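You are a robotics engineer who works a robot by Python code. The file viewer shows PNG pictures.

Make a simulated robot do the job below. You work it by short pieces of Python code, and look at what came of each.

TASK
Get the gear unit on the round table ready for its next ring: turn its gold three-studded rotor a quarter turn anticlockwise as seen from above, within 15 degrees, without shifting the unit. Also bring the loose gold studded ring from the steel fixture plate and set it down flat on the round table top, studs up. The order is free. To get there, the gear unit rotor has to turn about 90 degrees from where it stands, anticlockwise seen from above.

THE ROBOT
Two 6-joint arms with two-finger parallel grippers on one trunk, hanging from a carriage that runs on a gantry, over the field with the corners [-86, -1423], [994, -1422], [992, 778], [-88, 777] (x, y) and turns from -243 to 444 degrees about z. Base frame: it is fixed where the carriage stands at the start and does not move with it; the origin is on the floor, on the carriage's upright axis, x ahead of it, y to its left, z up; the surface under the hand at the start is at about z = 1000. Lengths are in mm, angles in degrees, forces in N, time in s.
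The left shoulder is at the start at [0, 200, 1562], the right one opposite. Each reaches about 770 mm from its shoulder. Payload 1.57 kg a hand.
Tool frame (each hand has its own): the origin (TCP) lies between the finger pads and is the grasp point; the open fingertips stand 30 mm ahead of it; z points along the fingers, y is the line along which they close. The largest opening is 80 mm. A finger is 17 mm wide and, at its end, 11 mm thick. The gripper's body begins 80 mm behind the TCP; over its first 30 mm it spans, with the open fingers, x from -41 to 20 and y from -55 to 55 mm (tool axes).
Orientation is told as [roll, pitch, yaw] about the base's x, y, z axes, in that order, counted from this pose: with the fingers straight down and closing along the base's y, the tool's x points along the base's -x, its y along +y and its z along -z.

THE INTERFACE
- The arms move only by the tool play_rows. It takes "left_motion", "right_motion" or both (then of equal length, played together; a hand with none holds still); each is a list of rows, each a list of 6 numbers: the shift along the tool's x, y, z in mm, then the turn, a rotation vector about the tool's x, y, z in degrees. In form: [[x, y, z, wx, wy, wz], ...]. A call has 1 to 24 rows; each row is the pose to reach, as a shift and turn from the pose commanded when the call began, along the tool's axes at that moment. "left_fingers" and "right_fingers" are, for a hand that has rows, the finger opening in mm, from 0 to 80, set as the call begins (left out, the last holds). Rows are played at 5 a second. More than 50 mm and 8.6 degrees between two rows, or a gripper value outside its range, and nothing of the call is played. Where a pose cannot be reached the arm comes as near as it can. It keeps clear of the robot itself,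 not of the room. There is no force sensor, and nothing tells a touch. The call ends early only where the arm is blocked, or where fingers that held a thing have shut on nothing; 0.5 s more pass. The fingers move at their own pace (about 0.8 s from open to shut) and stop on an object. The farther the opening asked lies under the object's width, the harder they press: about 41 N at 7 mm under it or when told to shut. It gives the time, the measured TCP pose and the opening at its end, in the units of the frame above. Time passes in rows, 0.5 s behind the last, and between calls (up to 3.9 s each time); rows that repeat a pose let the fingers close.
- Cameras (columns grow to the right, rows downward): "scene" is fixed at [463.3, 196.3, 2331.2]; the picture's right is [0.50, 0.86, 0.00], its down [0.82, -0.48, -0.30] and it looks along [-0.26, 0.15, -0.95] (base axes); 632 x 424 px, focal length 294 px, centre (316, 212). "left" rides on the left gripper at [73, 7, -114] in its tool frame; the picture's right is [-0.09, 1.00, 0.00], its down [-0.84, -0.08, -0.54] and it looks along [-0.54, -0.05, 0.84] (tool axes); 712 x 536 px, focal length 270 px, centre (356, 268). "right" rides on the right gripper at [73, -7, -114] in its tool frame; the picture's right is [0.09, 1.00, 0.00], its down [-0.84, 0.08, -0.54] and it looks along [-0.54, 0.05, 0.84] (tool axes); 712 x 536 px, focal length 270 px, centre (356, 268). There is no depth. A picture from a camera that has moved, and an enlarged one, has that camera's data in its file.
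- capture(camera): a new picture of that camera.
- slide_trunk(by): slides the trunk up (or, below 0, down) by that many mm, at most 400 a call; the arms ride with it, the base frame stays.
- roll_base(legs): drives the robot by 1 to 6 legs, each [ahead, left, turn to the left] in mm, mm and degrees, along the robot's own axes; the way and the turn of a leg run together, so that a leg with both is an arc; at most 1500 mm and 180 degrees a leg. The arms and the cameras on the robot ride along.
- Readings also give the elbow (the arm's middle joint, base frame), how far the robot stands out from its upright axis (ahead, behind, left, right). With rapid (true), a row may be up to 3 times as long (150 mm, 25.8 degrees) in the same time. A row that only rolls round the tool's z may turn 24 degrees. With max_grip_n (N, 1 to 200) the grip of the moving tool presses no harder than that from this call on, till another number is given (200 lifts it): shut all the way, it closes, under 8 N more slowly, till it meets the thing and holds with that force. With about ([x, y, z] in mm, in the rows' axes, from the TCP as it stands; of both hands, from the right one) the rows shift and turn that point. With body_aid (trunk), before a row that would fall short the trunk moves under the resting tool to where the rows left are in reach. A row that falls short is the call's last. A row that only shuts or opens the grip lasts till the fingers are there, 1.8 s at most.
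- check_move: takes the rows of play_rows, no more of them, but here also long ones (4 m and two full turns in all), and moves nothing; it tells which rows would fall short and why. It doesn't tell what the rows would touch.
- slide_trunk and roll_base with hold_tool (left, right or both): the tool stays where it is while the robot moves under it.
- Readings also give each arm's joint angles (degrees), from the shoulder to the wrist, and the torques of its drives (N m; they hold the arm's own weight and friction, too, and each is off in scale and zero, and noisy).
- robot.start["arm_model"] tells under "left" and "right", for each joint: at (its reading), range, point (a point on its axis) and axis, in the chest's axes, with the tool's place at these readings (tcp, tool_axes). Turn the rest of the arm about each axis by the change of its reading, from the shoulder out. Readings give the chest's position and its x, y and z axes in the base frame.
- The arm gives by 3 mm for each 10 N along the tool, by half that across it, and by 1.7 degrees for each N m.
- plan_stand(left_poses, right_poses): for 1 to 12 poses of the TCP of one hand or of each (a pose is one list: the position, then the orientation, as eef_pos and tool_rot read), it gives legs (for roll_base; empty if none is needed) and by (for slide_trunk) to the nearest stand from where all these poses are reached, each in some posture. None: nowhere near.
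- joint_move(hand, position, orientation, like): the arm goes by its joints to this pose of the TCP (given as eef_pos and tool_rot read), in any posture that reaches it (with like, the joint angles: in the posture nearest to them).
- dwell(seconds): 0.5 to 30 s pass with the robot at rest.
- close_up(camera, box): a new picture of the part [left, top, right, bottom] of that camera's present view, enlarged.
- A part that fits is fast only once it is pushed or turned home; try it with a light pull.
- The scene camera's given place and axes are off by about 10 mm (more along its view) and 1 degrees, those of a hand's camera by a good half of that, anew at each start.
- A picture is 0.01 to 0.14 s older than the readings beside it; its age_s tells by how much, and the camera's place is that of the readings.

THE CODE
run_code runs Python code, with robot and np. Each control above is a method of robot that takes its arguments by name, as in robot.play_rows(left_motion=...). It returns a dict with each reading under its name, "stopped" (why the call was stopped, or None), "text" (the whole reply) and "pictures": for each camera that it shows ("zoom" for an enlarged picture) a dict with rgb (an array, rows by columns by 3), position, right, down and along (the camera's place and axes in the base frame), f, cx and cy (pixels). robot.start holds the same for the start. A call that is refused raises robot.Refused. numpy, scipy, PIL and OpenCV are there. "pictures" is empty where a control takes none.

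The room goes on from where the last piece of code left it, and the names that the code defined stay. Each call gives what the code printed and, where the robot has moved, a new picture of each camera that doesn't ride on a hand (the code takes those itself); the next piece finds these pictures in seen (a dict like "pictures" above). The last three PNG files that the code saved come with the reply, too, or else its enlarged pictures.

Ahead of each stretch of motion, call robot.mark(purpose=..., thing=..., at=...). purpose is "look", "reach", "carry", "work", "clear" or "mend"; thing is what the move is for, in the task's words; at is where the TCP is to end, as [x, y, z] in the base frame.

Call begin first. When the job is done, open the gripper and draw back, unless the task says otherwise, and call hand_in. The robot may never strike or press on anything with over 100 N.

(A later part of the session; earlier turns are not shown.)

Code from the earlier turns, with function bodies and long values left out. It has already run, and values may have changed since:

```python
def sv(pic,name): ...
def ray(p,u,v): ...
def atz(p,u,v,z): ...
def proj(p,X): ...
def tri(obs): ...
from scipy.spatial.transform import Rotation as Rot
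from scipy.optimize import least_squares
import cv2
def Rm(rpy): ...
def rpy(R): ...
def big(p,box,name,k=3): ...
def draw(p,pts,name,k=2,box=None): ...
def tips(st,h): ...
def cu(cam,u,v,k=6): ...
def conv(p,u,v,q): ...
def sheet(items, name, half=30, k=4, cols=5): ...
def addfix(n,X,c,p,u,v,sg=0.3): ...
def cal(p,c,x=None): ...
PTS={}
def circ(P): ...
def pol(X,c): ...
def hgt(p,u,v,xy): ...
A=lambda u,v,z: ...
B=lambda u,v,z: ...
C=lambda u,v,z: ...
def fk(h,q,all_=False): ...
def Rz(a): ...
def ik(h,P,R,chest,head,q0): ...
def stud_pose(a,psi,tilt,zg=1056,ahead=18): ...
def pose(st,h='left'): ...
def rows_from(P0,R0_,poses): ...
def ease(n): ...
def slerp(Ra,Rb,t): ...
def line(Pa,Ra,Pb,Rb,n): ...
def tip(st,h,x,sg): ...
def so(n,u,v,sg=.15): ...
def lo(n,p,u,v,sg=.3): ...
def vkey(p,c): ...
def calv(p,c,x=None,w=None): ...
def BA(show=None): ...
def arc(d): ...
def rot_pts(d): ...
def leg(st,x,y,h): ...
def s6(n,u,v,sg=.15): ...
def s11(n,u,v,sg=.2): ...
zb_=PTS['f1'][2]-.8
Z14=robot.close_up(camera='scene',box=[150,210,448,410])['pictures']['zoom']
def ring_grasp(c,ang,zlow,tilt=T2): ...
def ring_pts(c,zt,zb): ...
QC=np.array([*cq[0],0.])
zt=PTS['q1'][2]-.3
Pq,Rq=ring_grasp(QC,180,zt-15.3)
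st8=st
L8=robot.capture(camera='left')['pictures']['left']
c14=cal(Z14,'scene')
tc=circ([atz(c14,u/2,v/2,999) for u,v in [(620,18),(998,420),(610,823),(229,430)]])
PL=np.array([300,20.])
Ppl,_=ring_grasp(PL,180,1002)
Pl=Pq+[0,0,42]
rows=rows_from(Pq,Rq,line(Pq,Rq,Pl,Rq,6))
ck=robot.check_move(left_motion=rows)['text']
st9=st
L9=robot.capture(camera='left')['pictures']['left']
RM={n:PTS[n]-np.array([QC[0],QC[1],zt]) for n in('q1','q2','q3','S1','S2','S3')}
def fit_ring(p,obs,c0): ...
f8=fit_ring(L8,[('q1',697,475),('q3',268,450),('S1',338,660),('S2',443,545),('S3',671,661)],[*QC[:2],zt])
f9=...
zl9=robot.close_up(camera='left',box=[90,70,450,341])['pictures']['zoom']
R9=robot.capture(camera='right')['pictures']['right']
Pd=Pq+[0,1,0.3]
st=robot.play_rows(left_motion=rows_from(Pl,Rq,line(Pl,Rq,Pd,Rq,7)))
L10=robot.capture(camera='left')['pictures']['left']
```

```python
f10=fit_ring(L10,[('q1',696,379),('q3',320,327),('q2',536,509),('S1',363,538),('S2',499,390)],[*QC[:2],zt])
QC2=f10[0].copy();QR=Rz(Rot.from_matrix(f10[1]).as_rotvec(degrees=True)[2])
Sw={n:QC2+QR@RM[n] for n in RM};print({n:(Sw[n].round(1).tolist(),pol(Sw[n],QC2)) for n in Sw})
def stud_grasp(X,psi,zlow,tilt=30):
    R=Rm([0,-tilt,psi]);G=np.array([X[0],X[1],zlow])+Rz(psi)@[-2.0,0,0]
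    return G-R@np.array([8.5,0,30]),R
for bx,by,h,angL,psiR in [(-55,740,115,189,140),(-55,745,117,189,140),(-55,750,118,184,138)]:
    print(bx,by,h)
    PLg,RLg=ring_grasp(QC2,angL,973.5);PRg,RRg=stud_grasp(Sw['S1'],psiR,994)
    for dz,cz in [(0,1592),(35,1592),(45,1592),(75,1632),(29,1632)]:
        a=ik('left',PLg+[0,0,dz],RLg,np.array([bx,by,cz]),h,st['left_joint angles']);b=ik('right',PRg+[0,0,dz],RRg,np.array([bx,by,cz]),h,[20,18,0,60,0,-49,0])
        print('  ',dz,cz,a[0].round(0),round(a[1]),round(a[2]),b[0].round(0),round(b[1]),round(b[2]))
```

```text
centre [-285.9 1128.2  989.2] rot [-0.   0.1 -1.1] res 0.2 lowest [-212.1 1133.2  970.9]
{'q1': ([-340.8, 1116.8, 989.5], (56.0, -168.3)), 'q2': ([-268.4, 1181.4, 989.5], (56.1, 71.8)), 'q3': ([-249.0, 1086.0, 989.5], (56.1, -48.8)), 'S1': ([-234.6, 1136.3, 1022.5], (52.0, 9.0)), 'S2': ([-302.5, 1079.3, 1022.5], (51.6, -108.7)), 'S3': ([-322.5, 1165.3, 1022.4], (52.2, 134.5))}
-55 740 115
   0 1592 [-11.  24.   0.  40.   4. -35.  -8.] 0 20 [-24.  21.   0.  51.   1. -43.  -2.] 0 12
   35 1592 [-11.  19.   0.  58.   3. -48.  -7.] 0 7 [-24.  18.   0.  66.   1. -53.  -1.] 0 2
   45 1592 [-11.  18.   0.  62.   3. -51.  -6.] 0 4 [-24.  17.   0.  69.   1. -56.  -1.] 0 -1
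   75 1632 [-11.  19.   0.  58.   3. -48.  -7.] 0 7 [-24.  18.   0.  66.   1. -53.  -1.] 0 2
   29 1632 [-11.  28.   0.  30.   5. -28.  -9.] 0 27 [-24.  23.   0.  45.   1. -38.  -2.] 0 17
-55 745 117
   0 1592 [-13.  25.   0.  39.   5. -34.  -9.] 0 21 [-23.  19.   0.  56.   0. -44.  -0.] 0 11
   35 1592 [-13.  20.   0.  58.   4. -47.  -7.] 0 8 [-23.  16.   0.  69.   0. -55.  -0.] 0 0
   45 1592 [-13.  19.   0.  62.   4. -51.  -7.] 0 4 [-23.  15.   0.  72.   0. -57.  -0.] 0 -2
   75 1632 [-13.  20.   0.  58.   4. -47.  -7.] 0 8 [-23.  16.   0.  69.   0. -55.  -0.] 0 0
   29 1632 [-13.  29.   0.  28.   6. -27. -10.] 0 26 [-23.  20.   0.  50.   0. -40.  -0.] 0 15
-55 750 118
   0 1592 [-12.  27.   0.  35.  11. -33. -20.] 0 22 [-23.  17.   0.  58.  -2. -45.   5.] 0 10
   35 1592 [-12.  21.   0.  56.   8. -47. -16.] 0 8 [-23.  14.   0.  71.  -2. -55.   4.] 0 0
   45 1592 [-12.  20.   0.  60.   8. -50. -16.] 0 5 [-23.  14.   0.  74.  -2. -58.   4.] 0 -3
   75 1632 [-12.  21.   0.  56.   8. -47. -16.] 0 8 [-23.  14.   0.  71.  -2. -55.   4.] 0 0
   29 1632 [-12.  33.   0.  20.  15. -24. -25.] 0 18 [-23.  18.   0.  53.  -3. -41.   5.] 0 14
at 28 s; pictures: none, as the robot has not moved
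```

```python
PLg,RLg=ring_grasp(QC2,187,973.5);PRg,RRg=stud_grasp(Sw['S1'],140,994,33)
robot.mark(purpose='mend',thing='loose gold studded ring, new grip with both hands',at=PRg.round(0).tolist())
lg=leg(st,-53,740,115);print(lg)
st=robot.roll_base(legs=[lg],hold_tool='left');print(st['text'])
ch=np.array(st['chest position']);hd=st['robot x, y, heading'][2]
PL0,RL0=pose(st,'left');PR0,RR0=pose(st,'right')
PLp=PLg+[0,-2,30];PRp=PRg+[0,0,42]+Rz(140)@[-14,0,0];RRp=Rm([0,-38,140])
n=12
pl=line(PL0,RL0,PLp,RLg,n);pr=line(PR0,RR0,PRp,RRp,n)
q=st['right_joint angles']
for P,R in pr+[(PRg,RRg)]:
    q,e,mg=ik('right',P,R,ch,hd,q);print(P.round(0),q.round(0),round(e,1),round(mg,1))
print(robot.check_move(left_motion=rows_from(PL0,RL0,pl+[(PLg,RLg)]),right_motion=rows_from(PR0,RR0,pr+[(PRg,RRg)]))['text'])
R10=robot.capture(camera='right')['pictures']['right'];sv(R10,'a.png')
```

```text
[77.9, -23.7, 25.0]
t: 31.7
left_eef_pos: [-341.0, 1115.4, 1041.1]
left_tool_rot: [0.4, -30.0, 89.8]
left_finger_gap: 0.0
left_joint angles: [-8.4, 20.6, 0.0, 56.5, 10.3, -48.5, -21.2]
left_joint torques: [-0.91, 8.87, -0.49, 4.79, 0.2, 0.43, 0.11]
left_elbow: [-274.6, 788.0, 1319.8]
right_eef_pos: [-93.1, 1295.7, 1231.7]
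right_tool_rot: [0.1, -57.3, 114.6]
right_finger_gap: 80.1
right_joint angles: [0.0, 12.4, 0.0, 97.6, 0.0, -52.7, 0.0]
right_joint torques: [-0.02, 8.48, 0.12, 5.09, 0.09, 0.95, -0.03]
right_elbow: [83.2, 913.3, 1304.9]
trunk travel left (down, up): [-592.0, 44.0]
robot x, y, heading: [-59.2, 740.8, 114.6]
stands out: [549.0, 94.0, 271.0, 263.0]
chest position: [-57.0, 740.7, 1592.8]
chest axes: [[-0.4186, 0.9082, 0.0001], [-0.9082, -0.4186, 0.0], [0.0, -0.0001, 1.0]]
[ -96. 1292. 1228.] [ -1.  12.   0.  98.   0. -53.  -0.] 0.0 2.3
[-102. 1283. 1219.] [ -2.  11.   0.  97.   0. -53.  -0.] 0.0 2.3
[-112. 1268. 1206.] [ -3.  10.   0.  97.   0. -53.  -1.] 0.0 2.4
[-125. 1250. 1189.] [ -6.   9.   0.  96.   0. -52.  -2.] 0.0 2.6
[-139. 1230. 1169.] [ -8.   8.   0.  94.   1. -52.  -2.] 0.0 3.0
[-154. 1208. 1149.] [-11.   7.   0.  92.   1. -51.  -2.] 0.0 3.6
[-169. 1186. 1128.] [-14.   7.   0.  89.   1. -51.  -2.] 0.0 4.4
[-184. 1166. 1109.] [-17.   7.   0.  85.   1. -50.  -2.] 0.0 5.4
[-196. 1148. 1092.] [-20.   8.   0.  82.   1. -49.  -2.] 0.0 6.5
[-206. 1133. 1078.] [-22.   8.   0.  79.   1. -48.  -2.] 0.0 7.5
[-213. 1124. 1069.] [-23.   9.   0.  76.   1. -47.  -2.] 0.0 8.3
[-215. 1120. 1066.] [-24.   9.   0.  75.   1. -46.  -2.] 0.0 8.6
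[-226. 1129. 1024.] [-24.  19.   0.  53.   1. -39.  -2.] 0.0 15.9
every row is in reach
at 32 s; pictures: scene, a.png
```

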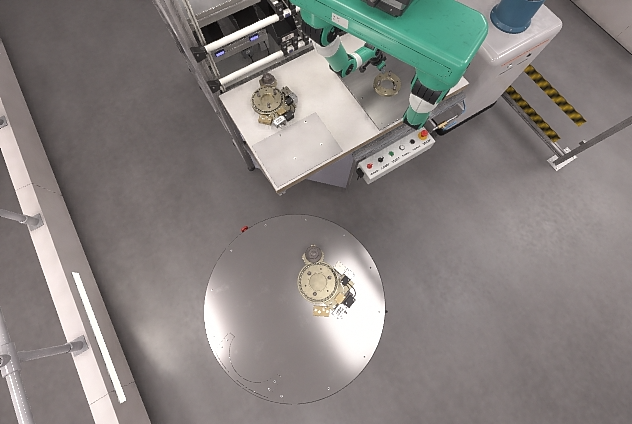

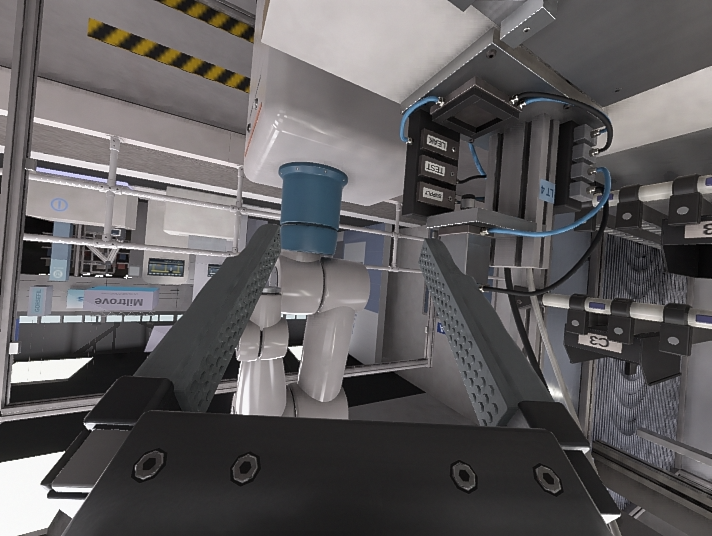

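```python
st=robot.play_rows(left_motion=rows_from(PL0,RL0,pl),right_motion=rows_from(PR0,RR0,pr),left_fingers=56,right_fingers=34);print(PLp,PRp,st['text']);st11=st
L11=robot.capture(camera='left')['pictures']['left'];R11=robot.capture(camera='right')['pictures']['right']
draw(cal(L11,'left'),list(f10[2])+list(Sw.values())+tips(st,'right'),'a.png')
draw(cal(R11,'right'),list(f10[2])+list(Sw.values())+tips(st,'right')+tips(st,'left'),'b.png')
```

```text
[-339.68304425 1109.3532998  1033.73076211] [-215.30241144 1120.06814053 1065.78954884] t: 34.7
left_eef_pos: [-338.8, 1109.4, 1033.8]
left_tool_rot: [-0.1, -30.1, 97.2]
left_finger_gap: 56.3
left_joint angles: [-10.4, 19.1, 0.0, 56.8, 5.1, -46.1, -9.8]
left_joint torques: [-0.74, 9.31, -0.39, 4.69, 0.23, 0.45, 0.02]
left_elbow: [-274.3, 782.5, 1319.2]
right_eef_pos: [-215.5, 1119.9, 1064.5]
right_tool_rot: [-0.3, -38.1, 140.2]
right_finger_gap: 33.5
right_joint angles: [-23.7, 9.1, 0.0, 75.1, 1.1, -46.2, -2.2]
right_joint torques: [0.14, 8.09, 0.21, 4.67, 0.14, 0.59, -0.06]
right_elbow: [60.9, 880.7, 1299.9]
left joints allow a turn about the tool's z of: [160.0, -180.0]
right joints allow a turn about the tool's z of: [170.0, -170.0]
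trunk travel left (down, up): [-592.0, 44.0]
robot x, y, heading: [-59.2, 740.8, 114.7]
stands out: [485.0, 94.0, 273.0, 283.0]
chest position: [-56.9, 740.7, 1592.8]
chest axes: [[-0.4187, 0.9081, 0.0], [-0.9081, -0.4187, 0.0], [0.0, 0.0, 1.0]]
at 35 s; pictures: scene, a.png, b.png
```

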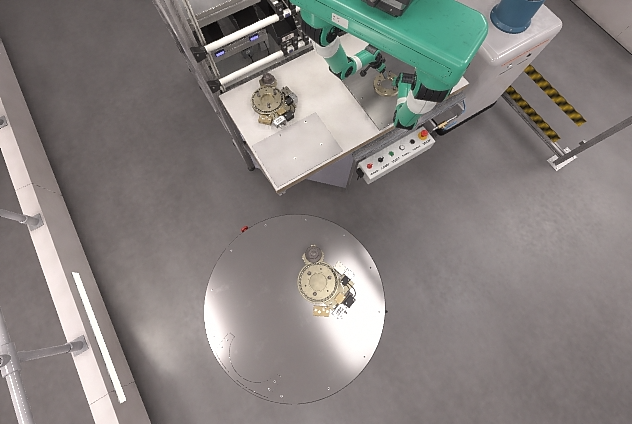

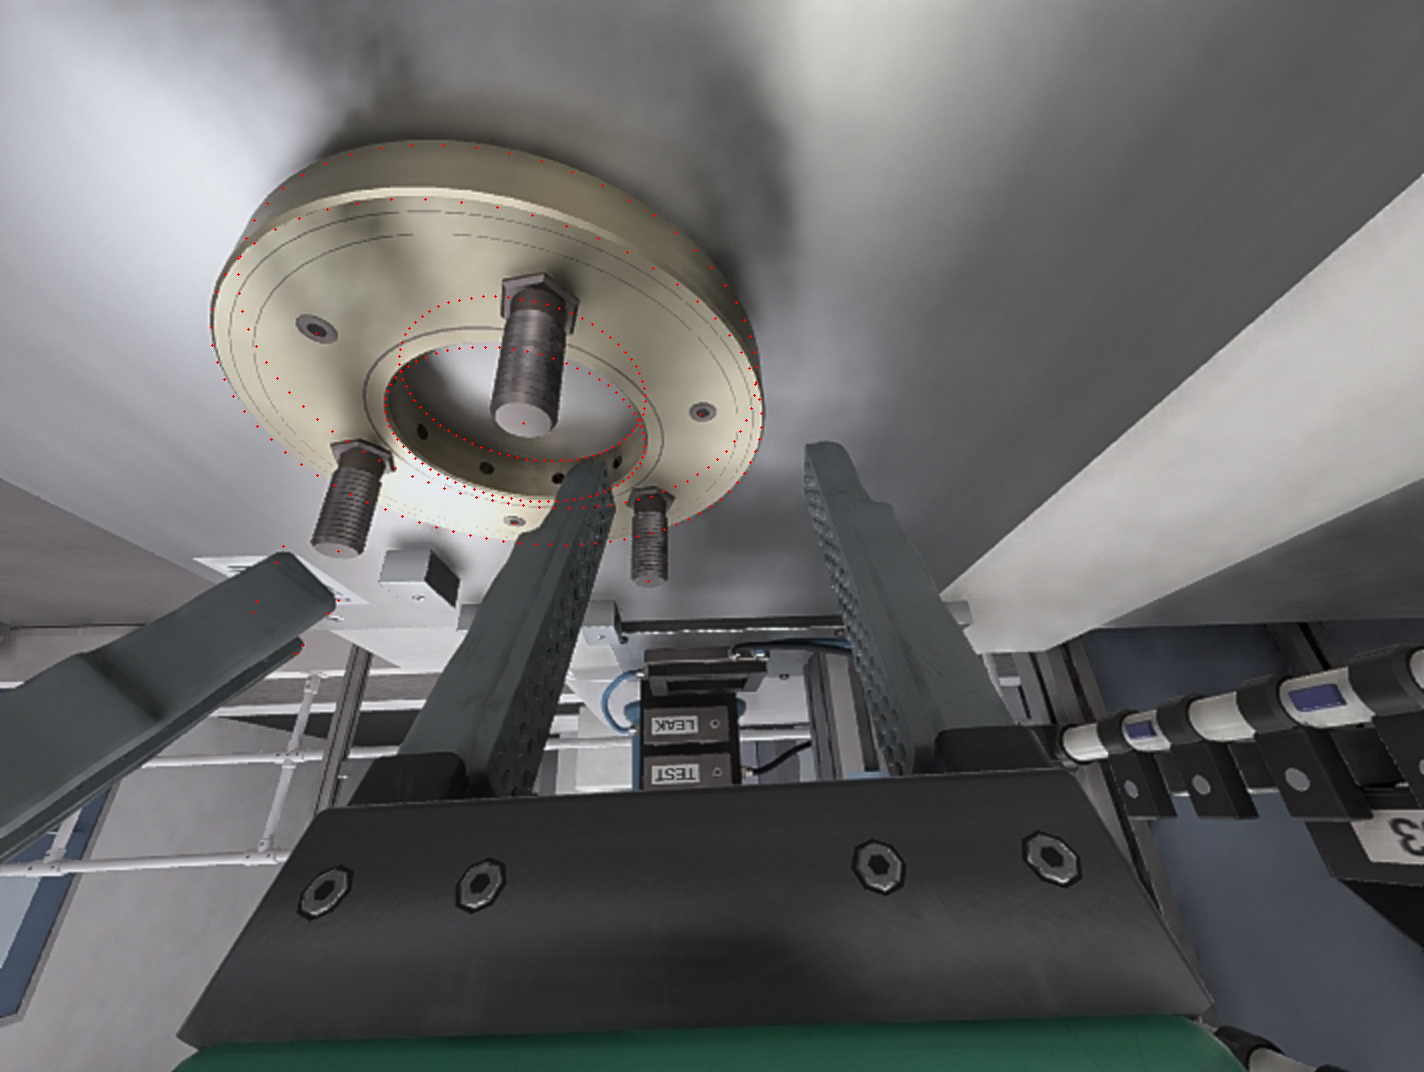

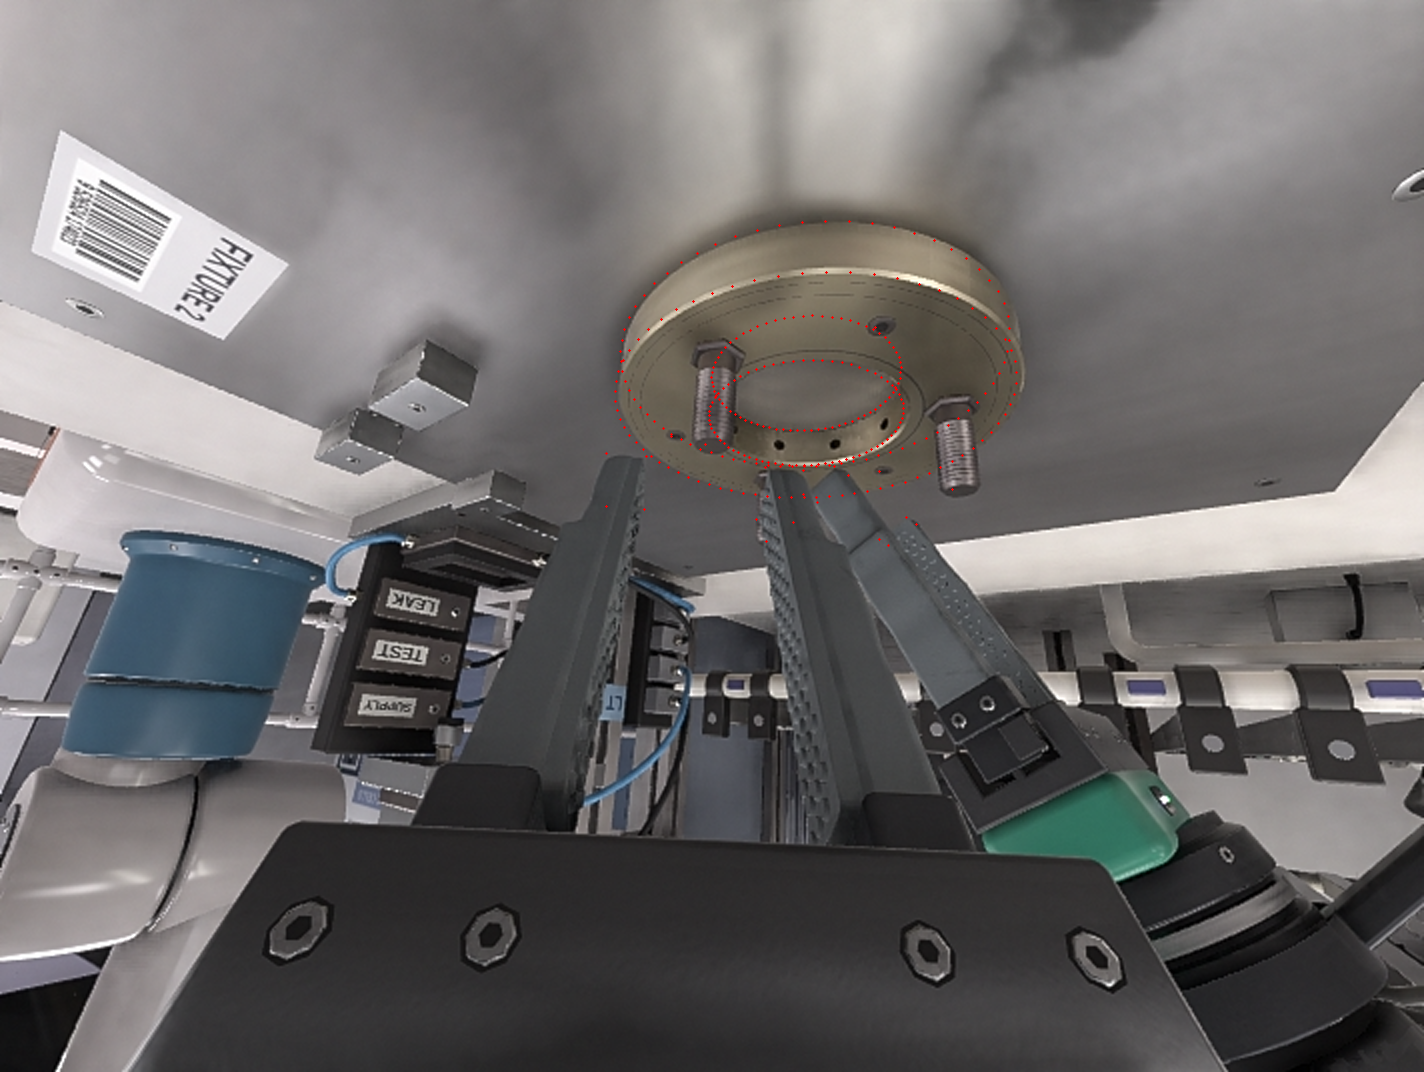

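```python
def fit_ring(p,obs,c0,cam='left',flat=False):
    pc=cal(p,cam)
    def f(x):
        R=Rot.from_rotvec(x[3:],degrees=True).as_matrix()
        r=np.concatenate([proj(pc,x[:3]+R@RM[n])-np.array([u,v])/2 for n,u,v in obs])
        return np.r_[r,x[3:5]*(5 if flat else 0)]
    so_=least_squares(f,np.r_[c0,0,0,0]);x=so_.x;R=Rot.from_rotvec(x[3:],degrees=True).as_matrix()
    pts=np.array([x[:3]+R@X for X in ring_pts([0,0],0,-18.3)])
    print('centre',x[:3].round(1),'rot',x[3:].round(1),'res',np.abs(so_.fun).max().round(1),'lowest',pts[pts[:,2].argmin()].round(1))
    return x[:3],R,pts
fl=fit_ring(L11,[('q1',703,411),('q3',317,329),('q2',514,521),('S1',337,549),('S2',525,419),('S3',649,580)],QC2,'left',True)
fr=fit_ring(R11,[('q1',884,470),('q3',882,326),('q2',676,436),('S1',713,445),('S2',959,490)],QC2,'right',True)
PLg,RLg=ring_grasp(fl[0],187,fl[0][2]-16);PRg,RRg=stud_grasp(fr[0]+fr[1]@RM['S1'],140,fr[0][2]+5,33)
PL0,RL0=pose(st,'left');PR0,RR0=pose(st,'right')
rl=rows_from(PL0,RL0,line(PL0,RL0,PLg,RLg,6));rr=rows_from(PR0,RR0,line(PR0,RR0,PRg,RRg,6))
ck=robot.check_move(left_motion=rl,right_motion=rr)['text'];print(ck,PLg,PRg);assert 'fall short' not in ck
assert np.linalg.norm(fl[0]-QC2)<3 and np.linalg.norm(fr[0]-QC2)<3.5
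st=robot.play_rows(left_motion=rl,right_motion=rr);print(st['stopped'],st['left_eef_pos'],st['right_eef_pos'],st['left_joint torques'],st['right_joint torques'])
if st['stopped'] is None and np.linalg.norm(pose(st)[0]-PLg)<3.5 and np.linalg.norm(pose(st,'right')[0]-PRg)<3.5:
    st=robot.play_rows(left_motion=[[0]*6],right_motion=[[0]*6],left_fingers=0,right_fingers=0,max_grip_n=200);print(st['text'])
st12=st
L12=robot.capture(camera='left')['pictures']['left'];R12=robot.capture(camera='right')['pictures']['right']
draw(cal(L12,'left'),list(f10[2])+list(Sw.values()),'a.png')
draw(cal(R12,'right'),list(f10[2])+list(Sw.values()),'b.png')
```

```text
centre [-286.5 1127.1  989.1] rot [ 0.   0.  -1.2] res 0.4 lowest [-250.9 1062.2  970.8]
centre [-287.  1126.2  989.3] rot [ 0. -0. -1.] res 0.5 lowest [-357.  1102.2  971. ]
every row is in reach [-340.26916295 1110.24412927 1003.33325704] [-227.15754453 1127.18745227 1024.13158638]
None [-341.6, 1110.3, 1003.6] [-226.2, 1126.4, 1025.2] [-0.93, 9.88, -0.35, 3.96, 0.2, 0.53, 0.04] [-0.18, 9.42, 0.17, 4.19, 0.02, 0.52, -0.01]
t: 37.3
left_eef_pos: [-340.2, 1109.7, 1003.6]
left_tool_rot: [0.2, -29.9, 96.9]
left_finger_gap: 38.9
left_joint angles: [-10.5, 24.2, 0.0, 40.3, 6.0, -35.0, -11.3]
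left_joint torques: [0.54, 9.25, -0.32, 3.89, -0.28, 0.64, 0.08]
left_elbow: [-276.2, 808.9, 1329.0]
right_eef_pos: [-226.1, 1126.1, 1025.1]
right_tool_rot: [0.0, -33.0, 140.1]
right_finger_gap: 12.7
right_joint angles: [-24.1, 18.2, 0.0, 54.7, 1.1, -39.8, -1.8]
right_joint torques: [0.92, 8.63, 0.1, 4.13, -0.29, 0.4, 0.05]
right_elbow: [28.1, 906.5, 1314.4]
left joints allow a turn about the tool's z of: [160.0, -180.0]
right joints allow a turn about the tool's z of: [170.0, -170.0]
trunk travel left (down, up): [-592.0, 44.0]
robot x, y, heading: [-59.2, 740.8, 114.7]
stands out: [483.0, 94.0, 273.0, 283.0]
chest position: [-56.8, 740.7, 1592.8]
chest axes: [[-0.4187, 0.9081, -0.0001], [-0.9081, -0.4187, -0.0003], [-0.0003, 0.0, 1.0]]
at 37 s; pictures: scene, a.png, b.png
```

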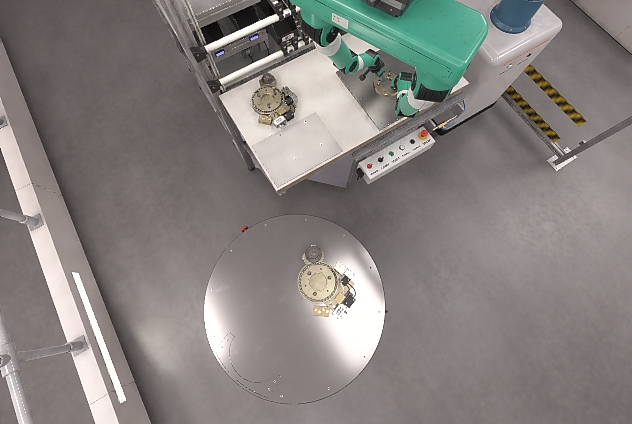

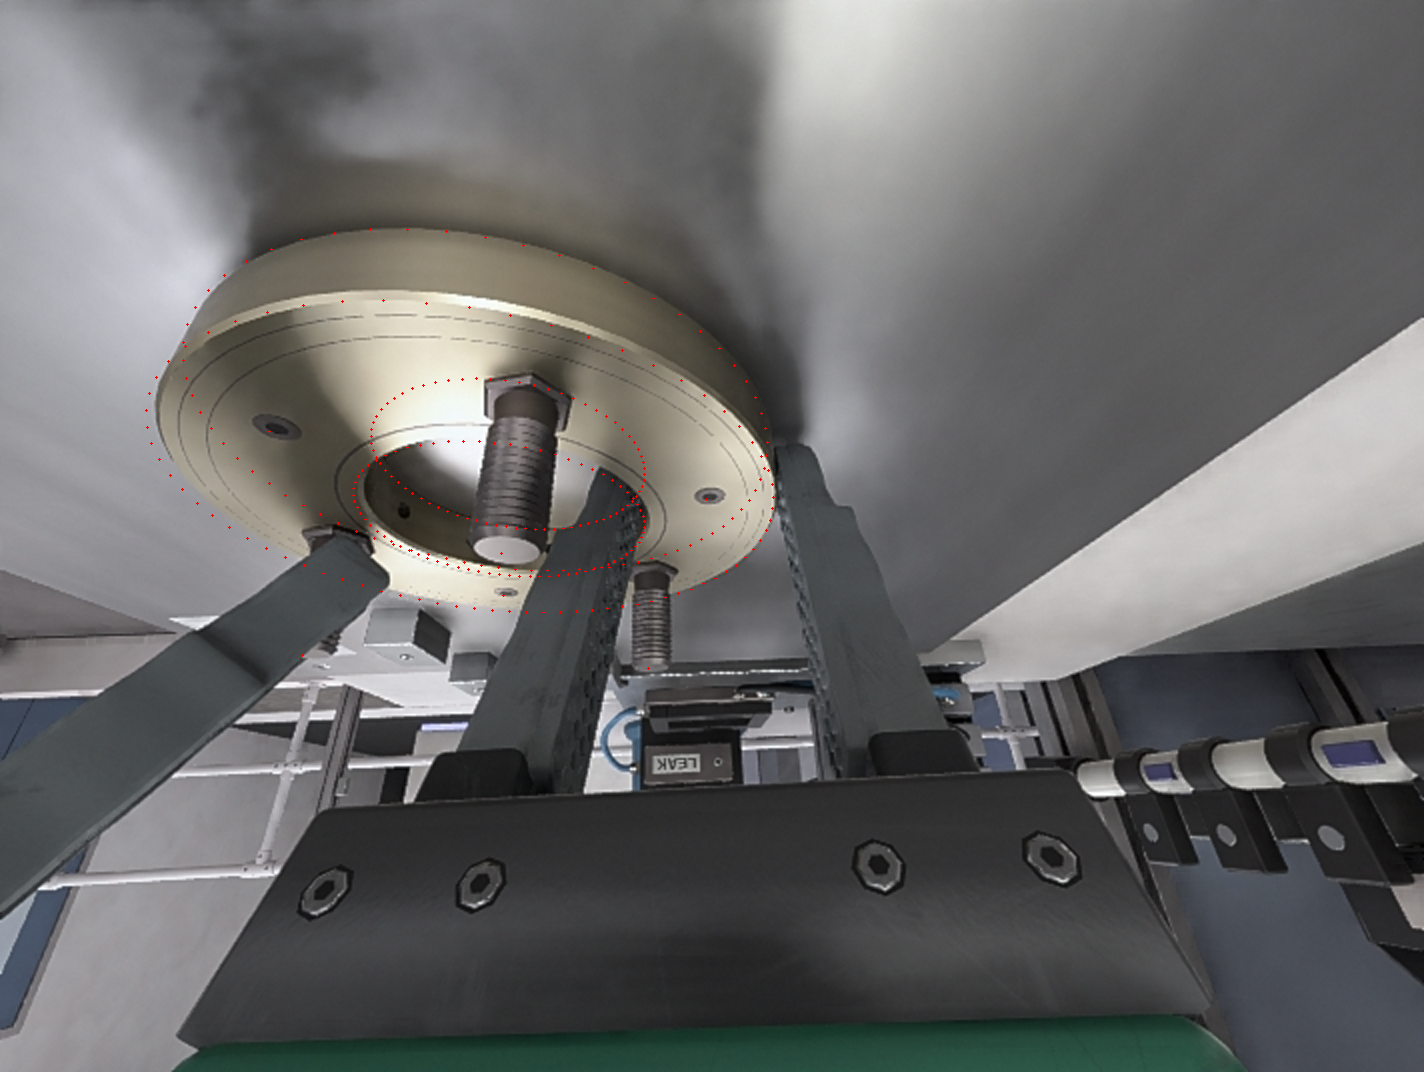

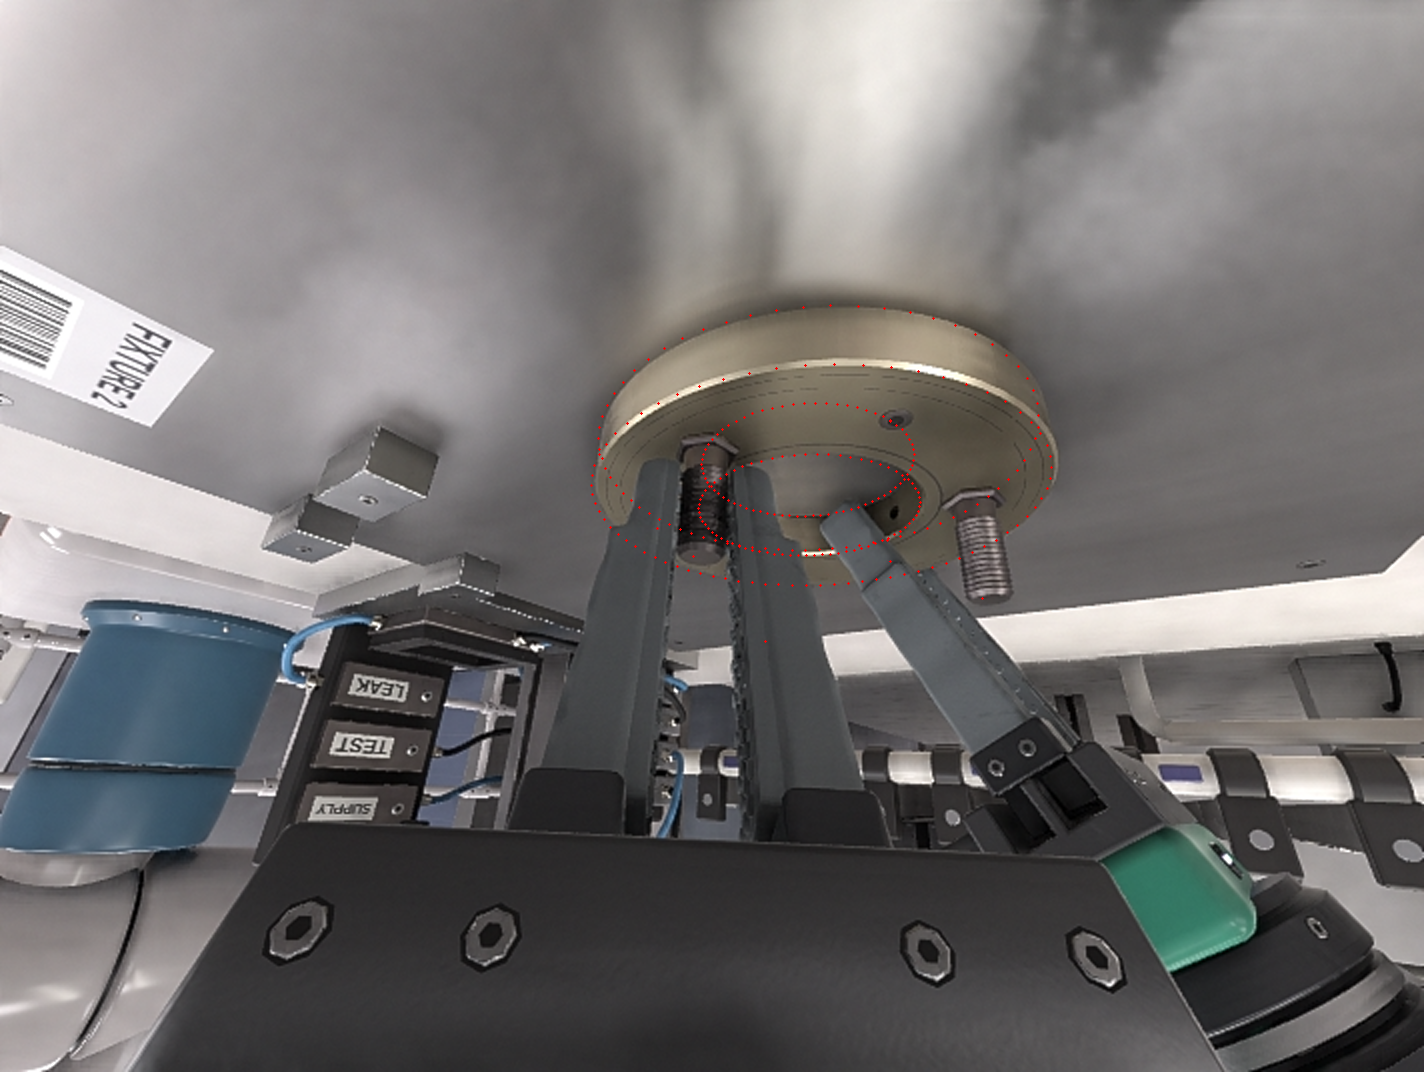

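```python
PL=np.array([245,5.]);D=np.r_[PL-fl[0][:2],0]
robot.mark(purpose='carry',thing='loose gold studded ring, to the round table top with both hands',at=(PLg+D+[0,0,28]).round(0).tolist())
def both(d,n):
    d=np.array(d,float)
    return dict(left_motion=rows_from(PLg,RLg,line(PLg,RLg,PLg+d,RLg,n)),right_motion=rows_from(PRg,RRg,line(PRg,RRg,PRg+d,RRg,n)))
st=robot.play_rows(**both([0,0,14],4));print(st['text']);st13=st
L13=robot.capture(camera='left')['pictures']['left'];R13=robot.capture(camera='right')['pictures']['right']
def track(pa,pb,pts,h=9,w=14):
    a=cv2.cvtColor(np.asarray(pa['rgb']).astype(np.uint8),cv2.COLOR_RGB2GRAY);b=cv2.cvtColor(np.asarray(pb['rgb']).astype(np.uint8),cv2.COLOR_RGB2GRAY)
    a=cv2.resize(a,None,fx=2,fy=2,interpolation=cv2.INTER_CUBIC);b=cv2.resize(b,None,fx=2,fy=2,interpolation=cv2.INTER_CUBIC);out=[]
    for n,u,v in pts:
        m=cv2.matchTemplate(b[v-2*h-w:v+2*h+w,u-3*h-w:u+3*h+w],a[v-2*h:v+2*h,u-3*h:u+3*h],cv2.TM_CCOEFF_NORMED);_,sc,_,(x,y)=cv2.minMaxLoc(m)
        out.append((n,x-w,y-w,round(sc,2)))
    return out
TL=[('q1',709,496),('q3',277,427),('S2',506,549)];TR=[('q3',896,419),('S2',989,596),('S1',700,553)]
print(track(L12,L13,TL),track(R12,R13,TR))
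big(L13,(0,60,560,420),'a.png',2);big(R13,(150,100,650,420),'b.png',2)
```

```text
t: 38.5
left_eef_pos: [-338.1, 1106.7, 1012.6]
left_tool_rot: [0.1, -29.3, 97.0]
left_finger_gap: 38.8
left_joint angles: [-10.5, 21.9, 0.0, 47.4, 5.2, -40.3, -10.3]
left_joint torques: [1.19, 13.5, -0.49, 7.36, -0.74, 1.59, 0.19]
left_elbow: [-274.6, 797.4, 1324.5]
right_eef_pos: [-225.8, 1125.4, 1034.8]
right_tool_rot: [0.3, -32.7, 140.1]
right_finger_gap: 12.7
right_joint angles: [-24.1, 16.9, 0.0, 59.6, 1.3, -43.9, -1.9]
right_joint torques: [2.0, 11.11, 0.08, 7.18, -0.8, 1.26, 0.01]
right_elbow: [31.4, 904.3, 1314.8]
left joints allow a turn about the tool's z of: [160.0, -180.0]
right joints allow a turn about the tool's z of: [170.0, -170.0]
trunk travel left (down, up): [-592.0, 44.0]
robot x, y, heading: [-59.2, 740.8, 114.7]
stands out: [480.0, 94.0, 273.0, 283.0]
chest position: [-56.7, 740.2, 1592.8]
chest axes: [[-0.4187, 0.9081, -0.0009], [-0.9081, -0.4187, -0.0001], [-0.0004, 0.0008, 1.0]]
[('q1', 0, 0, 0.99), ('q3', 1, 0, 0.98), ('S2', 0, 0, 0.98)] [('q3', 0, 0, 0.99), ('S2', 0, 0, 0.47), ('S1', 0, 0, 0.98)]
at 38 s; pictures: scene, a.png, b.png
```

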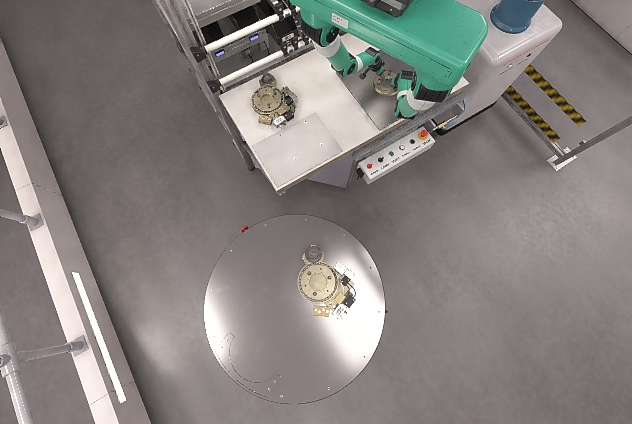

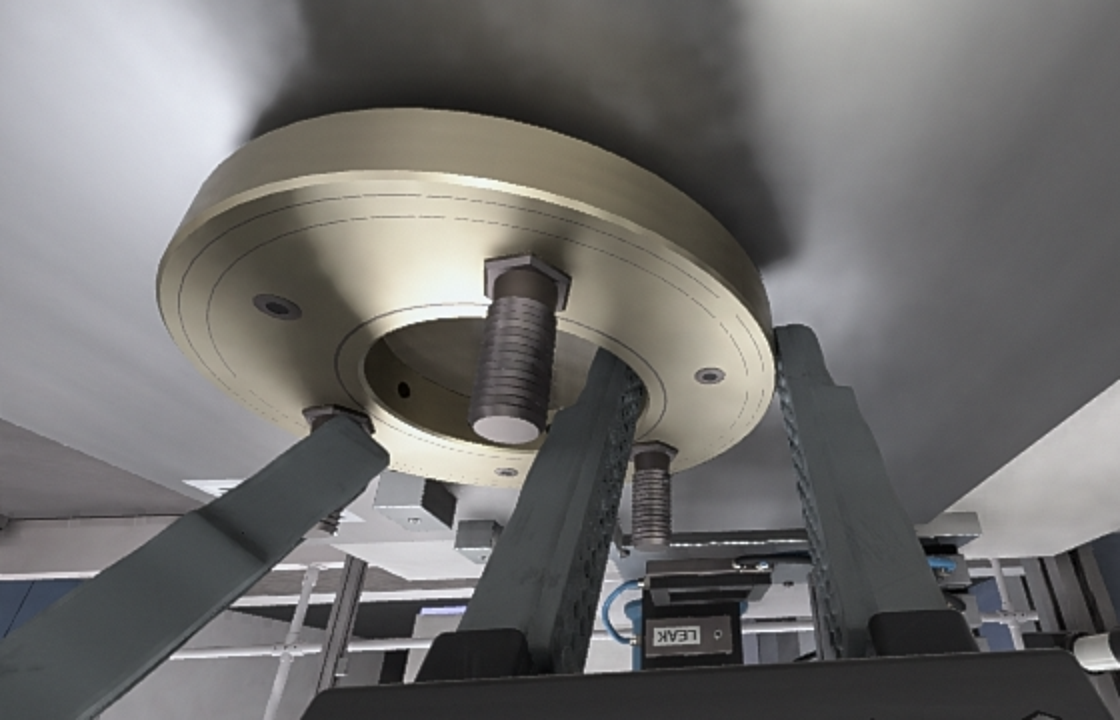

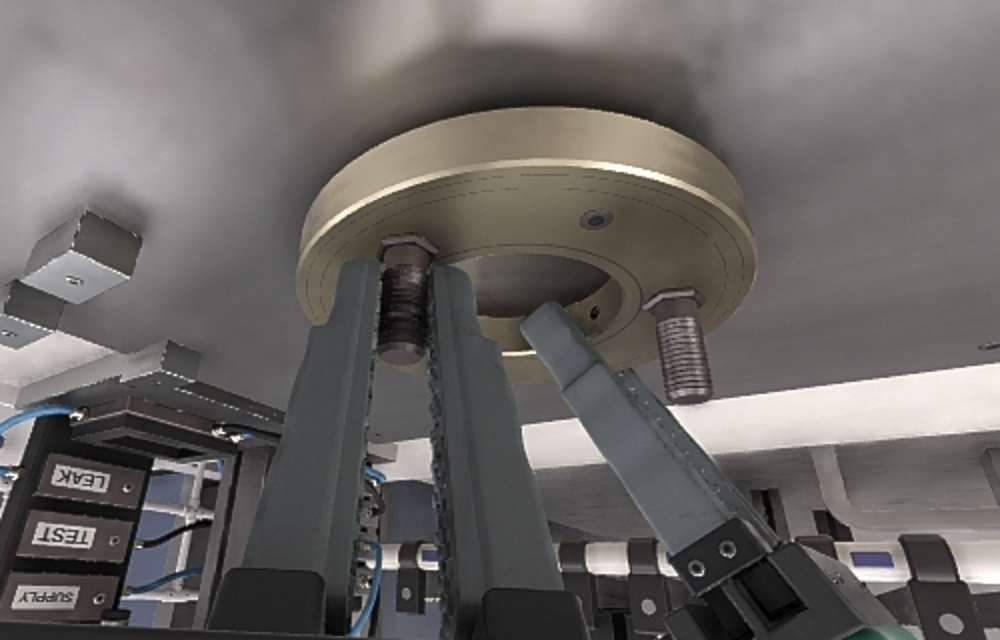

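```python
m=both([0,0,24],4);ck=robot.check_move(**m)['text'];print(ck);assert 'fall short' not in ck
st=robot.play_rows(**m);assert st['stopped'] is None,st['text']
st=robot.slide_trunk(by=42);print(st['stopped'],st['left_eef_pos'],st['right_eef_pos'],st['left_finger_gap'],st['right_finger_gap'])
L14=robot.capture(camera='left')['pictures']['left'];R14=robot.capture(camera='right')['pictures']['right']
tr=track(L13,L14,TL)+track(R13,R14,TR);print(tr)
good=st['stopped'] is None and all(abs(a)<=1 and abs(b)<=1 for _,a,b,sc in tr if sc>.8) and sum(sc>.8 for *_,sc in tr)>=4 and st['left_eef_pos'][2]>1072
if good:
    x0,y0,h0=st['robot x, y, heading'];lg=leg(st,x0+D[0],y0+D[1],h0);print(lg)
    st=robot.roll_base(legs=[lg]);print(st['text']);st15=st
    L15=robot.capture(camera='left')['pictures']['left'];R15=robot.capture(camera='right')['pictures']['right']
    print(track(L13,L15,TL)+track(R13,R15,TR))
    big(L15,(0,0,712,536),'a.png',2);big(R15,(0,0,712,536),'b.png',2)
```

```text
every row is in reach
None [-339.3, 1106.7, 1077.9] [-226.6, 1124.6, 1099.8] 38.8 12.7
[('q1', 0, 0, 0.98), ('q3', 0, 0, 0.99), ('S2', 0, 0, 0.99), ('q3', 0, 0, 0.98), ('S2', 0, 0, 0.28), ('S1', 0, 0, 0.95)]
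[-1241.5, -14.0, 0.0]
t: 46.9
left_eef_pos: [188.6, -6.6, 1079.2]
left_tool_rot: [0.4, -29.3, 97.1]
left_finger_gap: 38.8
left_joint angles: [-10.7, 18.7, 0.0, 59.4, 3.8, -48.9, -8.5]
left_joint torques: [0.69, 13.95, -0.42, 8.8, -0.18, 1.61, -0.09]
left_elbow: [253.6, -332.8, 1357.0]
right_eef_pos: [301.2, 11.3, 1100.8]
right_tool_rot: [0.8, -32.7, 139.6]
right_finger_gap: 12.7
right_joint angles: [-23.9, 15.1, 0.0, 68.4, 1.6, -50.8, -2.0]
right_joint torques: [1.92, 11.57, 0.02, 7.06, -0.84, 1.43, -0.14]
right_elbow: [567.9, -215.8, 1350.0]
trunk travel left (down, up): [-634.0, 2.0]
robot x, y, heading: [468.0, -372.9, 114.1]
stands out: [479.0, 94.0, 273.0, 283.0]
chest position: [469.8, -374.7, 1634.0]
chest axes: [[-0.4152, 0.9097, -0.0015], [-0.9097, -0.4152, -0.0001], [-0.0007, 0.0013, 1.0]]
[('q1', 0, 0, 0.94), ('q3', -1, -1, 0.65), ('S2', 1, 0, 0.92), ('q3', 0, -1, 0.86), ('S2', -1, -14, 0.3), ('S1', 0, 0, 0.84)]
at 47 s; pictures: scene, a.png, b.png
```

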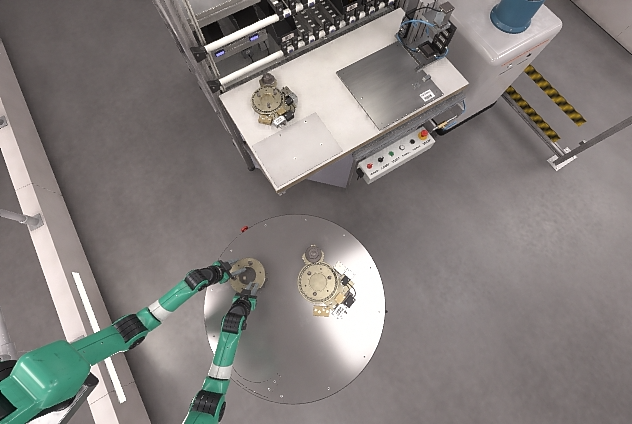

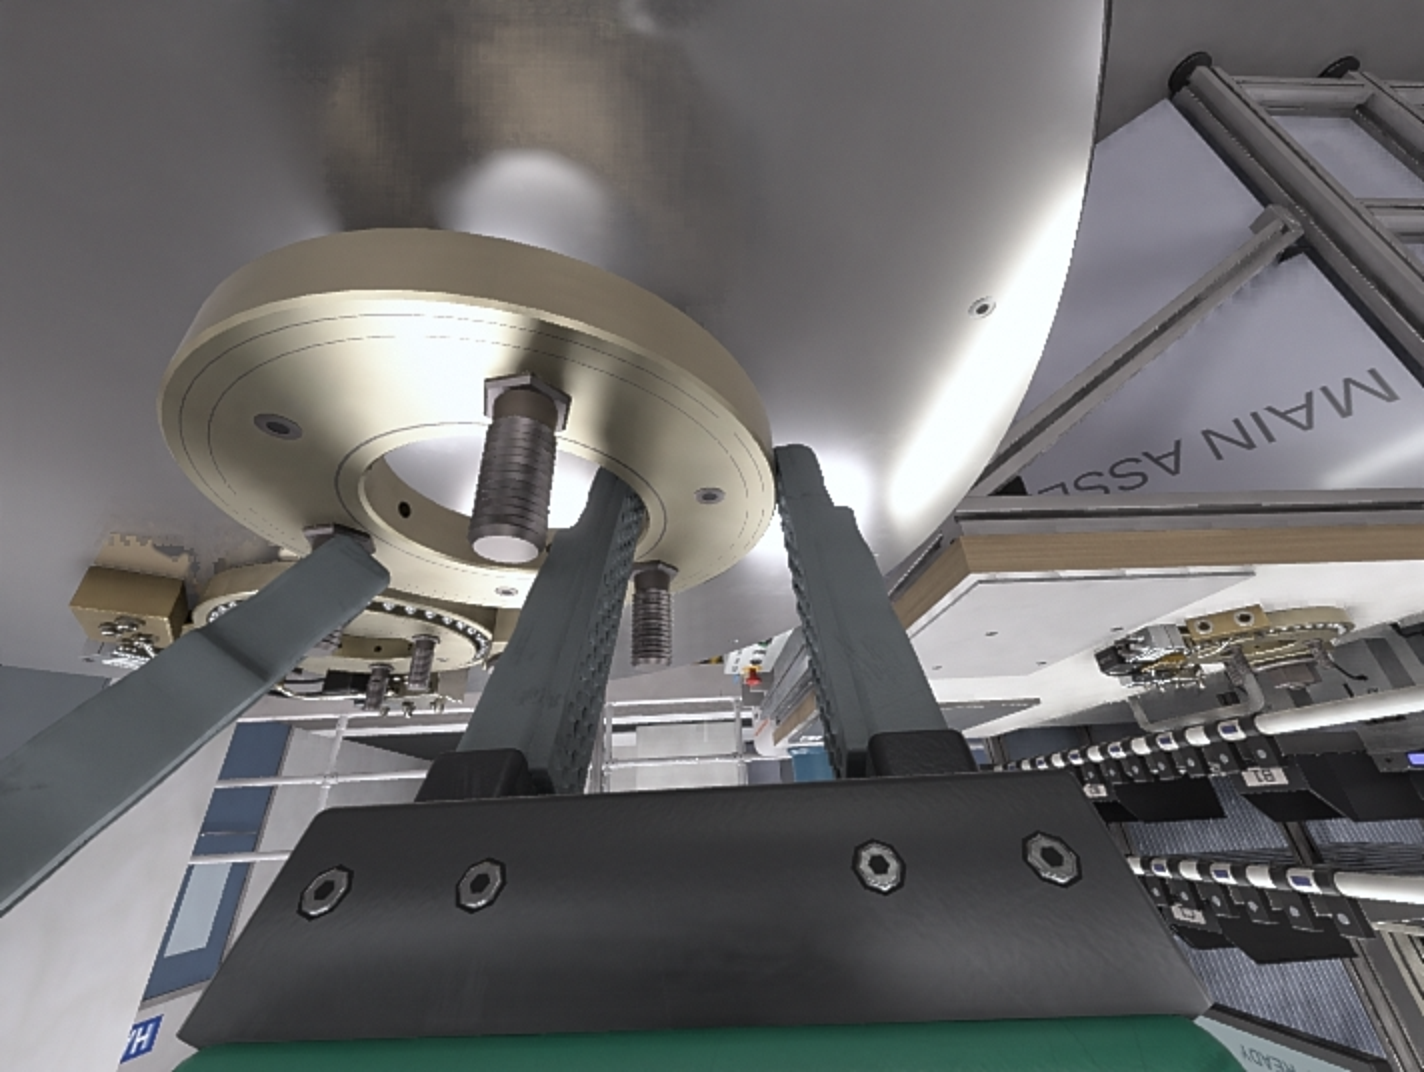

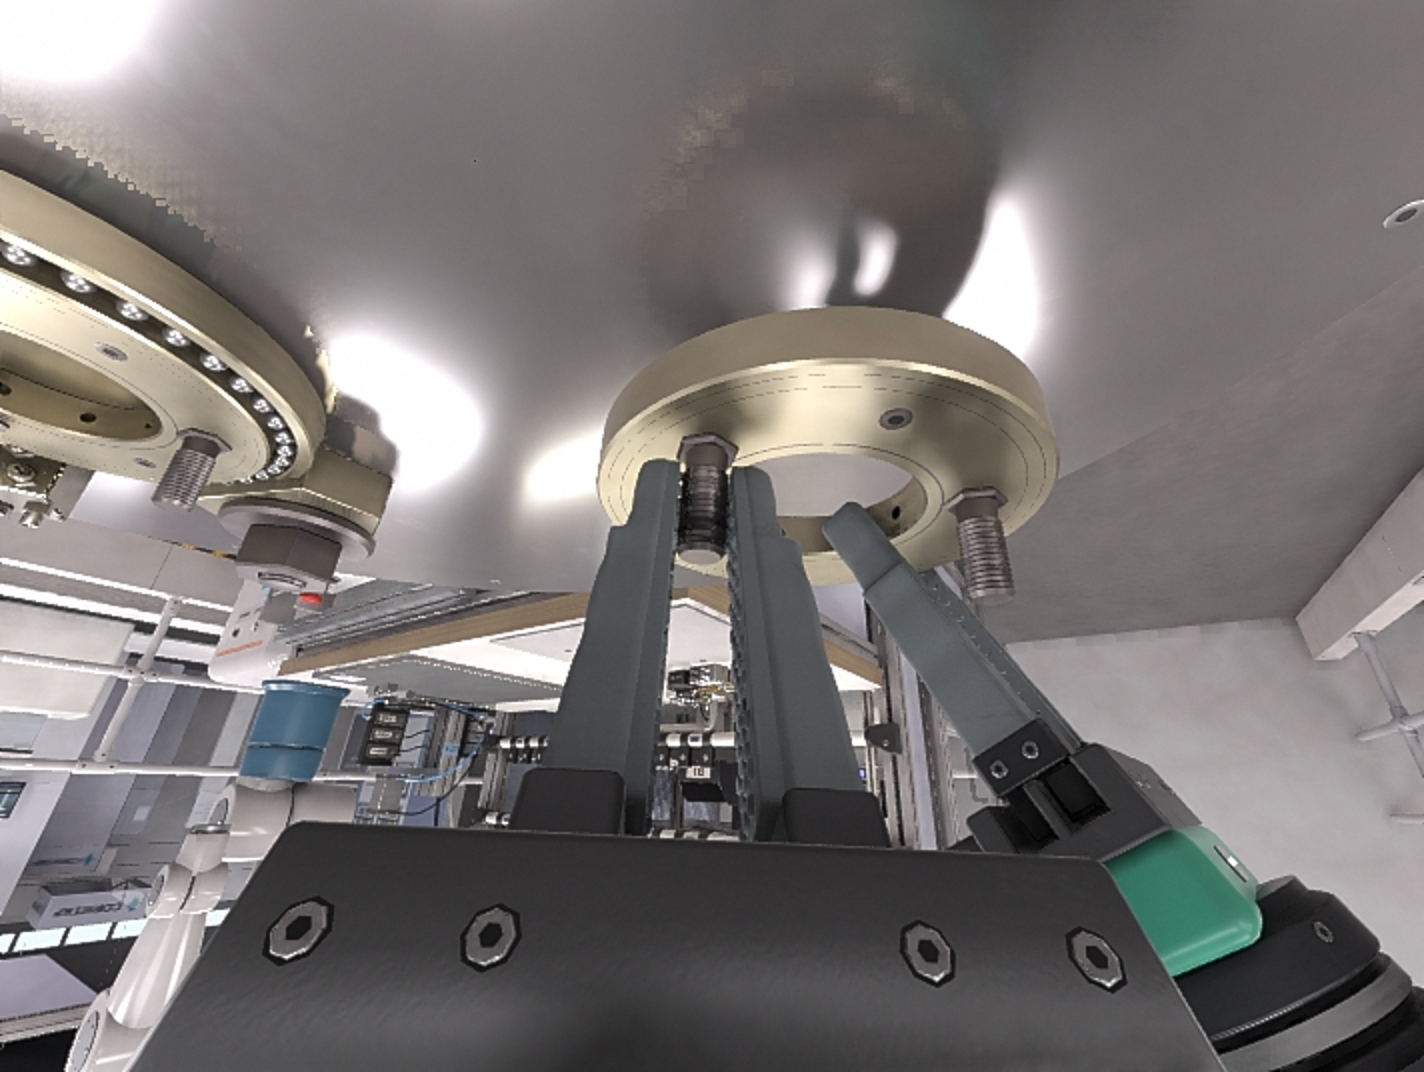

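```python
dz=[4,13,24,34,41,45.5,48.5,50.5]
m=dict(left_motion=rows_from(PLg,RLg,[(PLg-[0,0,d],RLg) for d in dz]),right_motion=rows_from(PRg,RRg,[(PRg-[0,0,d],RRg) for d in dz]))
ck=robot.check_move(**m)['text'];print(ck);assert 'fall short' not in ck
st=robot.play_rows(**m);print(st['text']);st16=st
L16=robot.capture(camera='left')['pictures']['left'];R16=robot.capture(camera='right')['pictures']['right']
print(track(L15,L16,TL)+track(R15,R16,TR))
big(L16,(0,60,560,420),'a.png',2);big(R16,(0,60,650,420),'b.png',2)
```

```text
every row is in reach
t: 48.9
left_eef_pos: [188.8, -9.0, 1032.1]
left_tool_rot: [0.1, -29.5, 97.5]
left_finger_gap: 38.8
left_joint angles: [-10.6, 26.8, 0.0, 31.7, 6.5, -29.2, -11.4]
left_joint torques: [-0.38, 12.4, -0.36, 5.0, -0.06, 0.65, -0.21]
left_elbow: [249.4, -295.2, 1381.7]
right_eef_pos: [301.1, 10.1, 1054.3]
right_tool_rot: [0.1, -32.7, 140.0]
right_finger_gap: 12.7
right_joint angles: [-24.3, 19.7, 0.0, 48.6, 1.2, -35.7, -1.9]
right_joint torques: [2.03, 10.26, 0.09, 4.51, -0.24, 1.0, 0.07]
right_elbow: [548.3, -204.3, 1360.6]
left joints allow a turn about the tool's z of: [160.0, -180.0]
right joints allow a turn about the tool's z of: [170.0, -170.0]
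trunk travel left (down, up): [-634.0, 2.0]
robot x, y, heading: [467.9, -372.7, 114.1]
stands out: [478.0, 94.0, 273.0, 283.0]
chest position: [469.1, -374.1, 1634.9]
chest axes: [[-0.4152, 0.9097, -0.0008], [-0.9097, -0.4152, 0.0], [-0.0003, 0.0007, 1.0]]
[('q1', 0, 0, 1.0), ('q3', 1, 0, 0.97), ('S2', 0, -1, 0.96), ('q3', 0, -1, 0.98), ('S2', 1, -1, 0.68), ('S1', 0, 0, 0.99)]
at 49 s; pictures: scene, a.png, b.png
```

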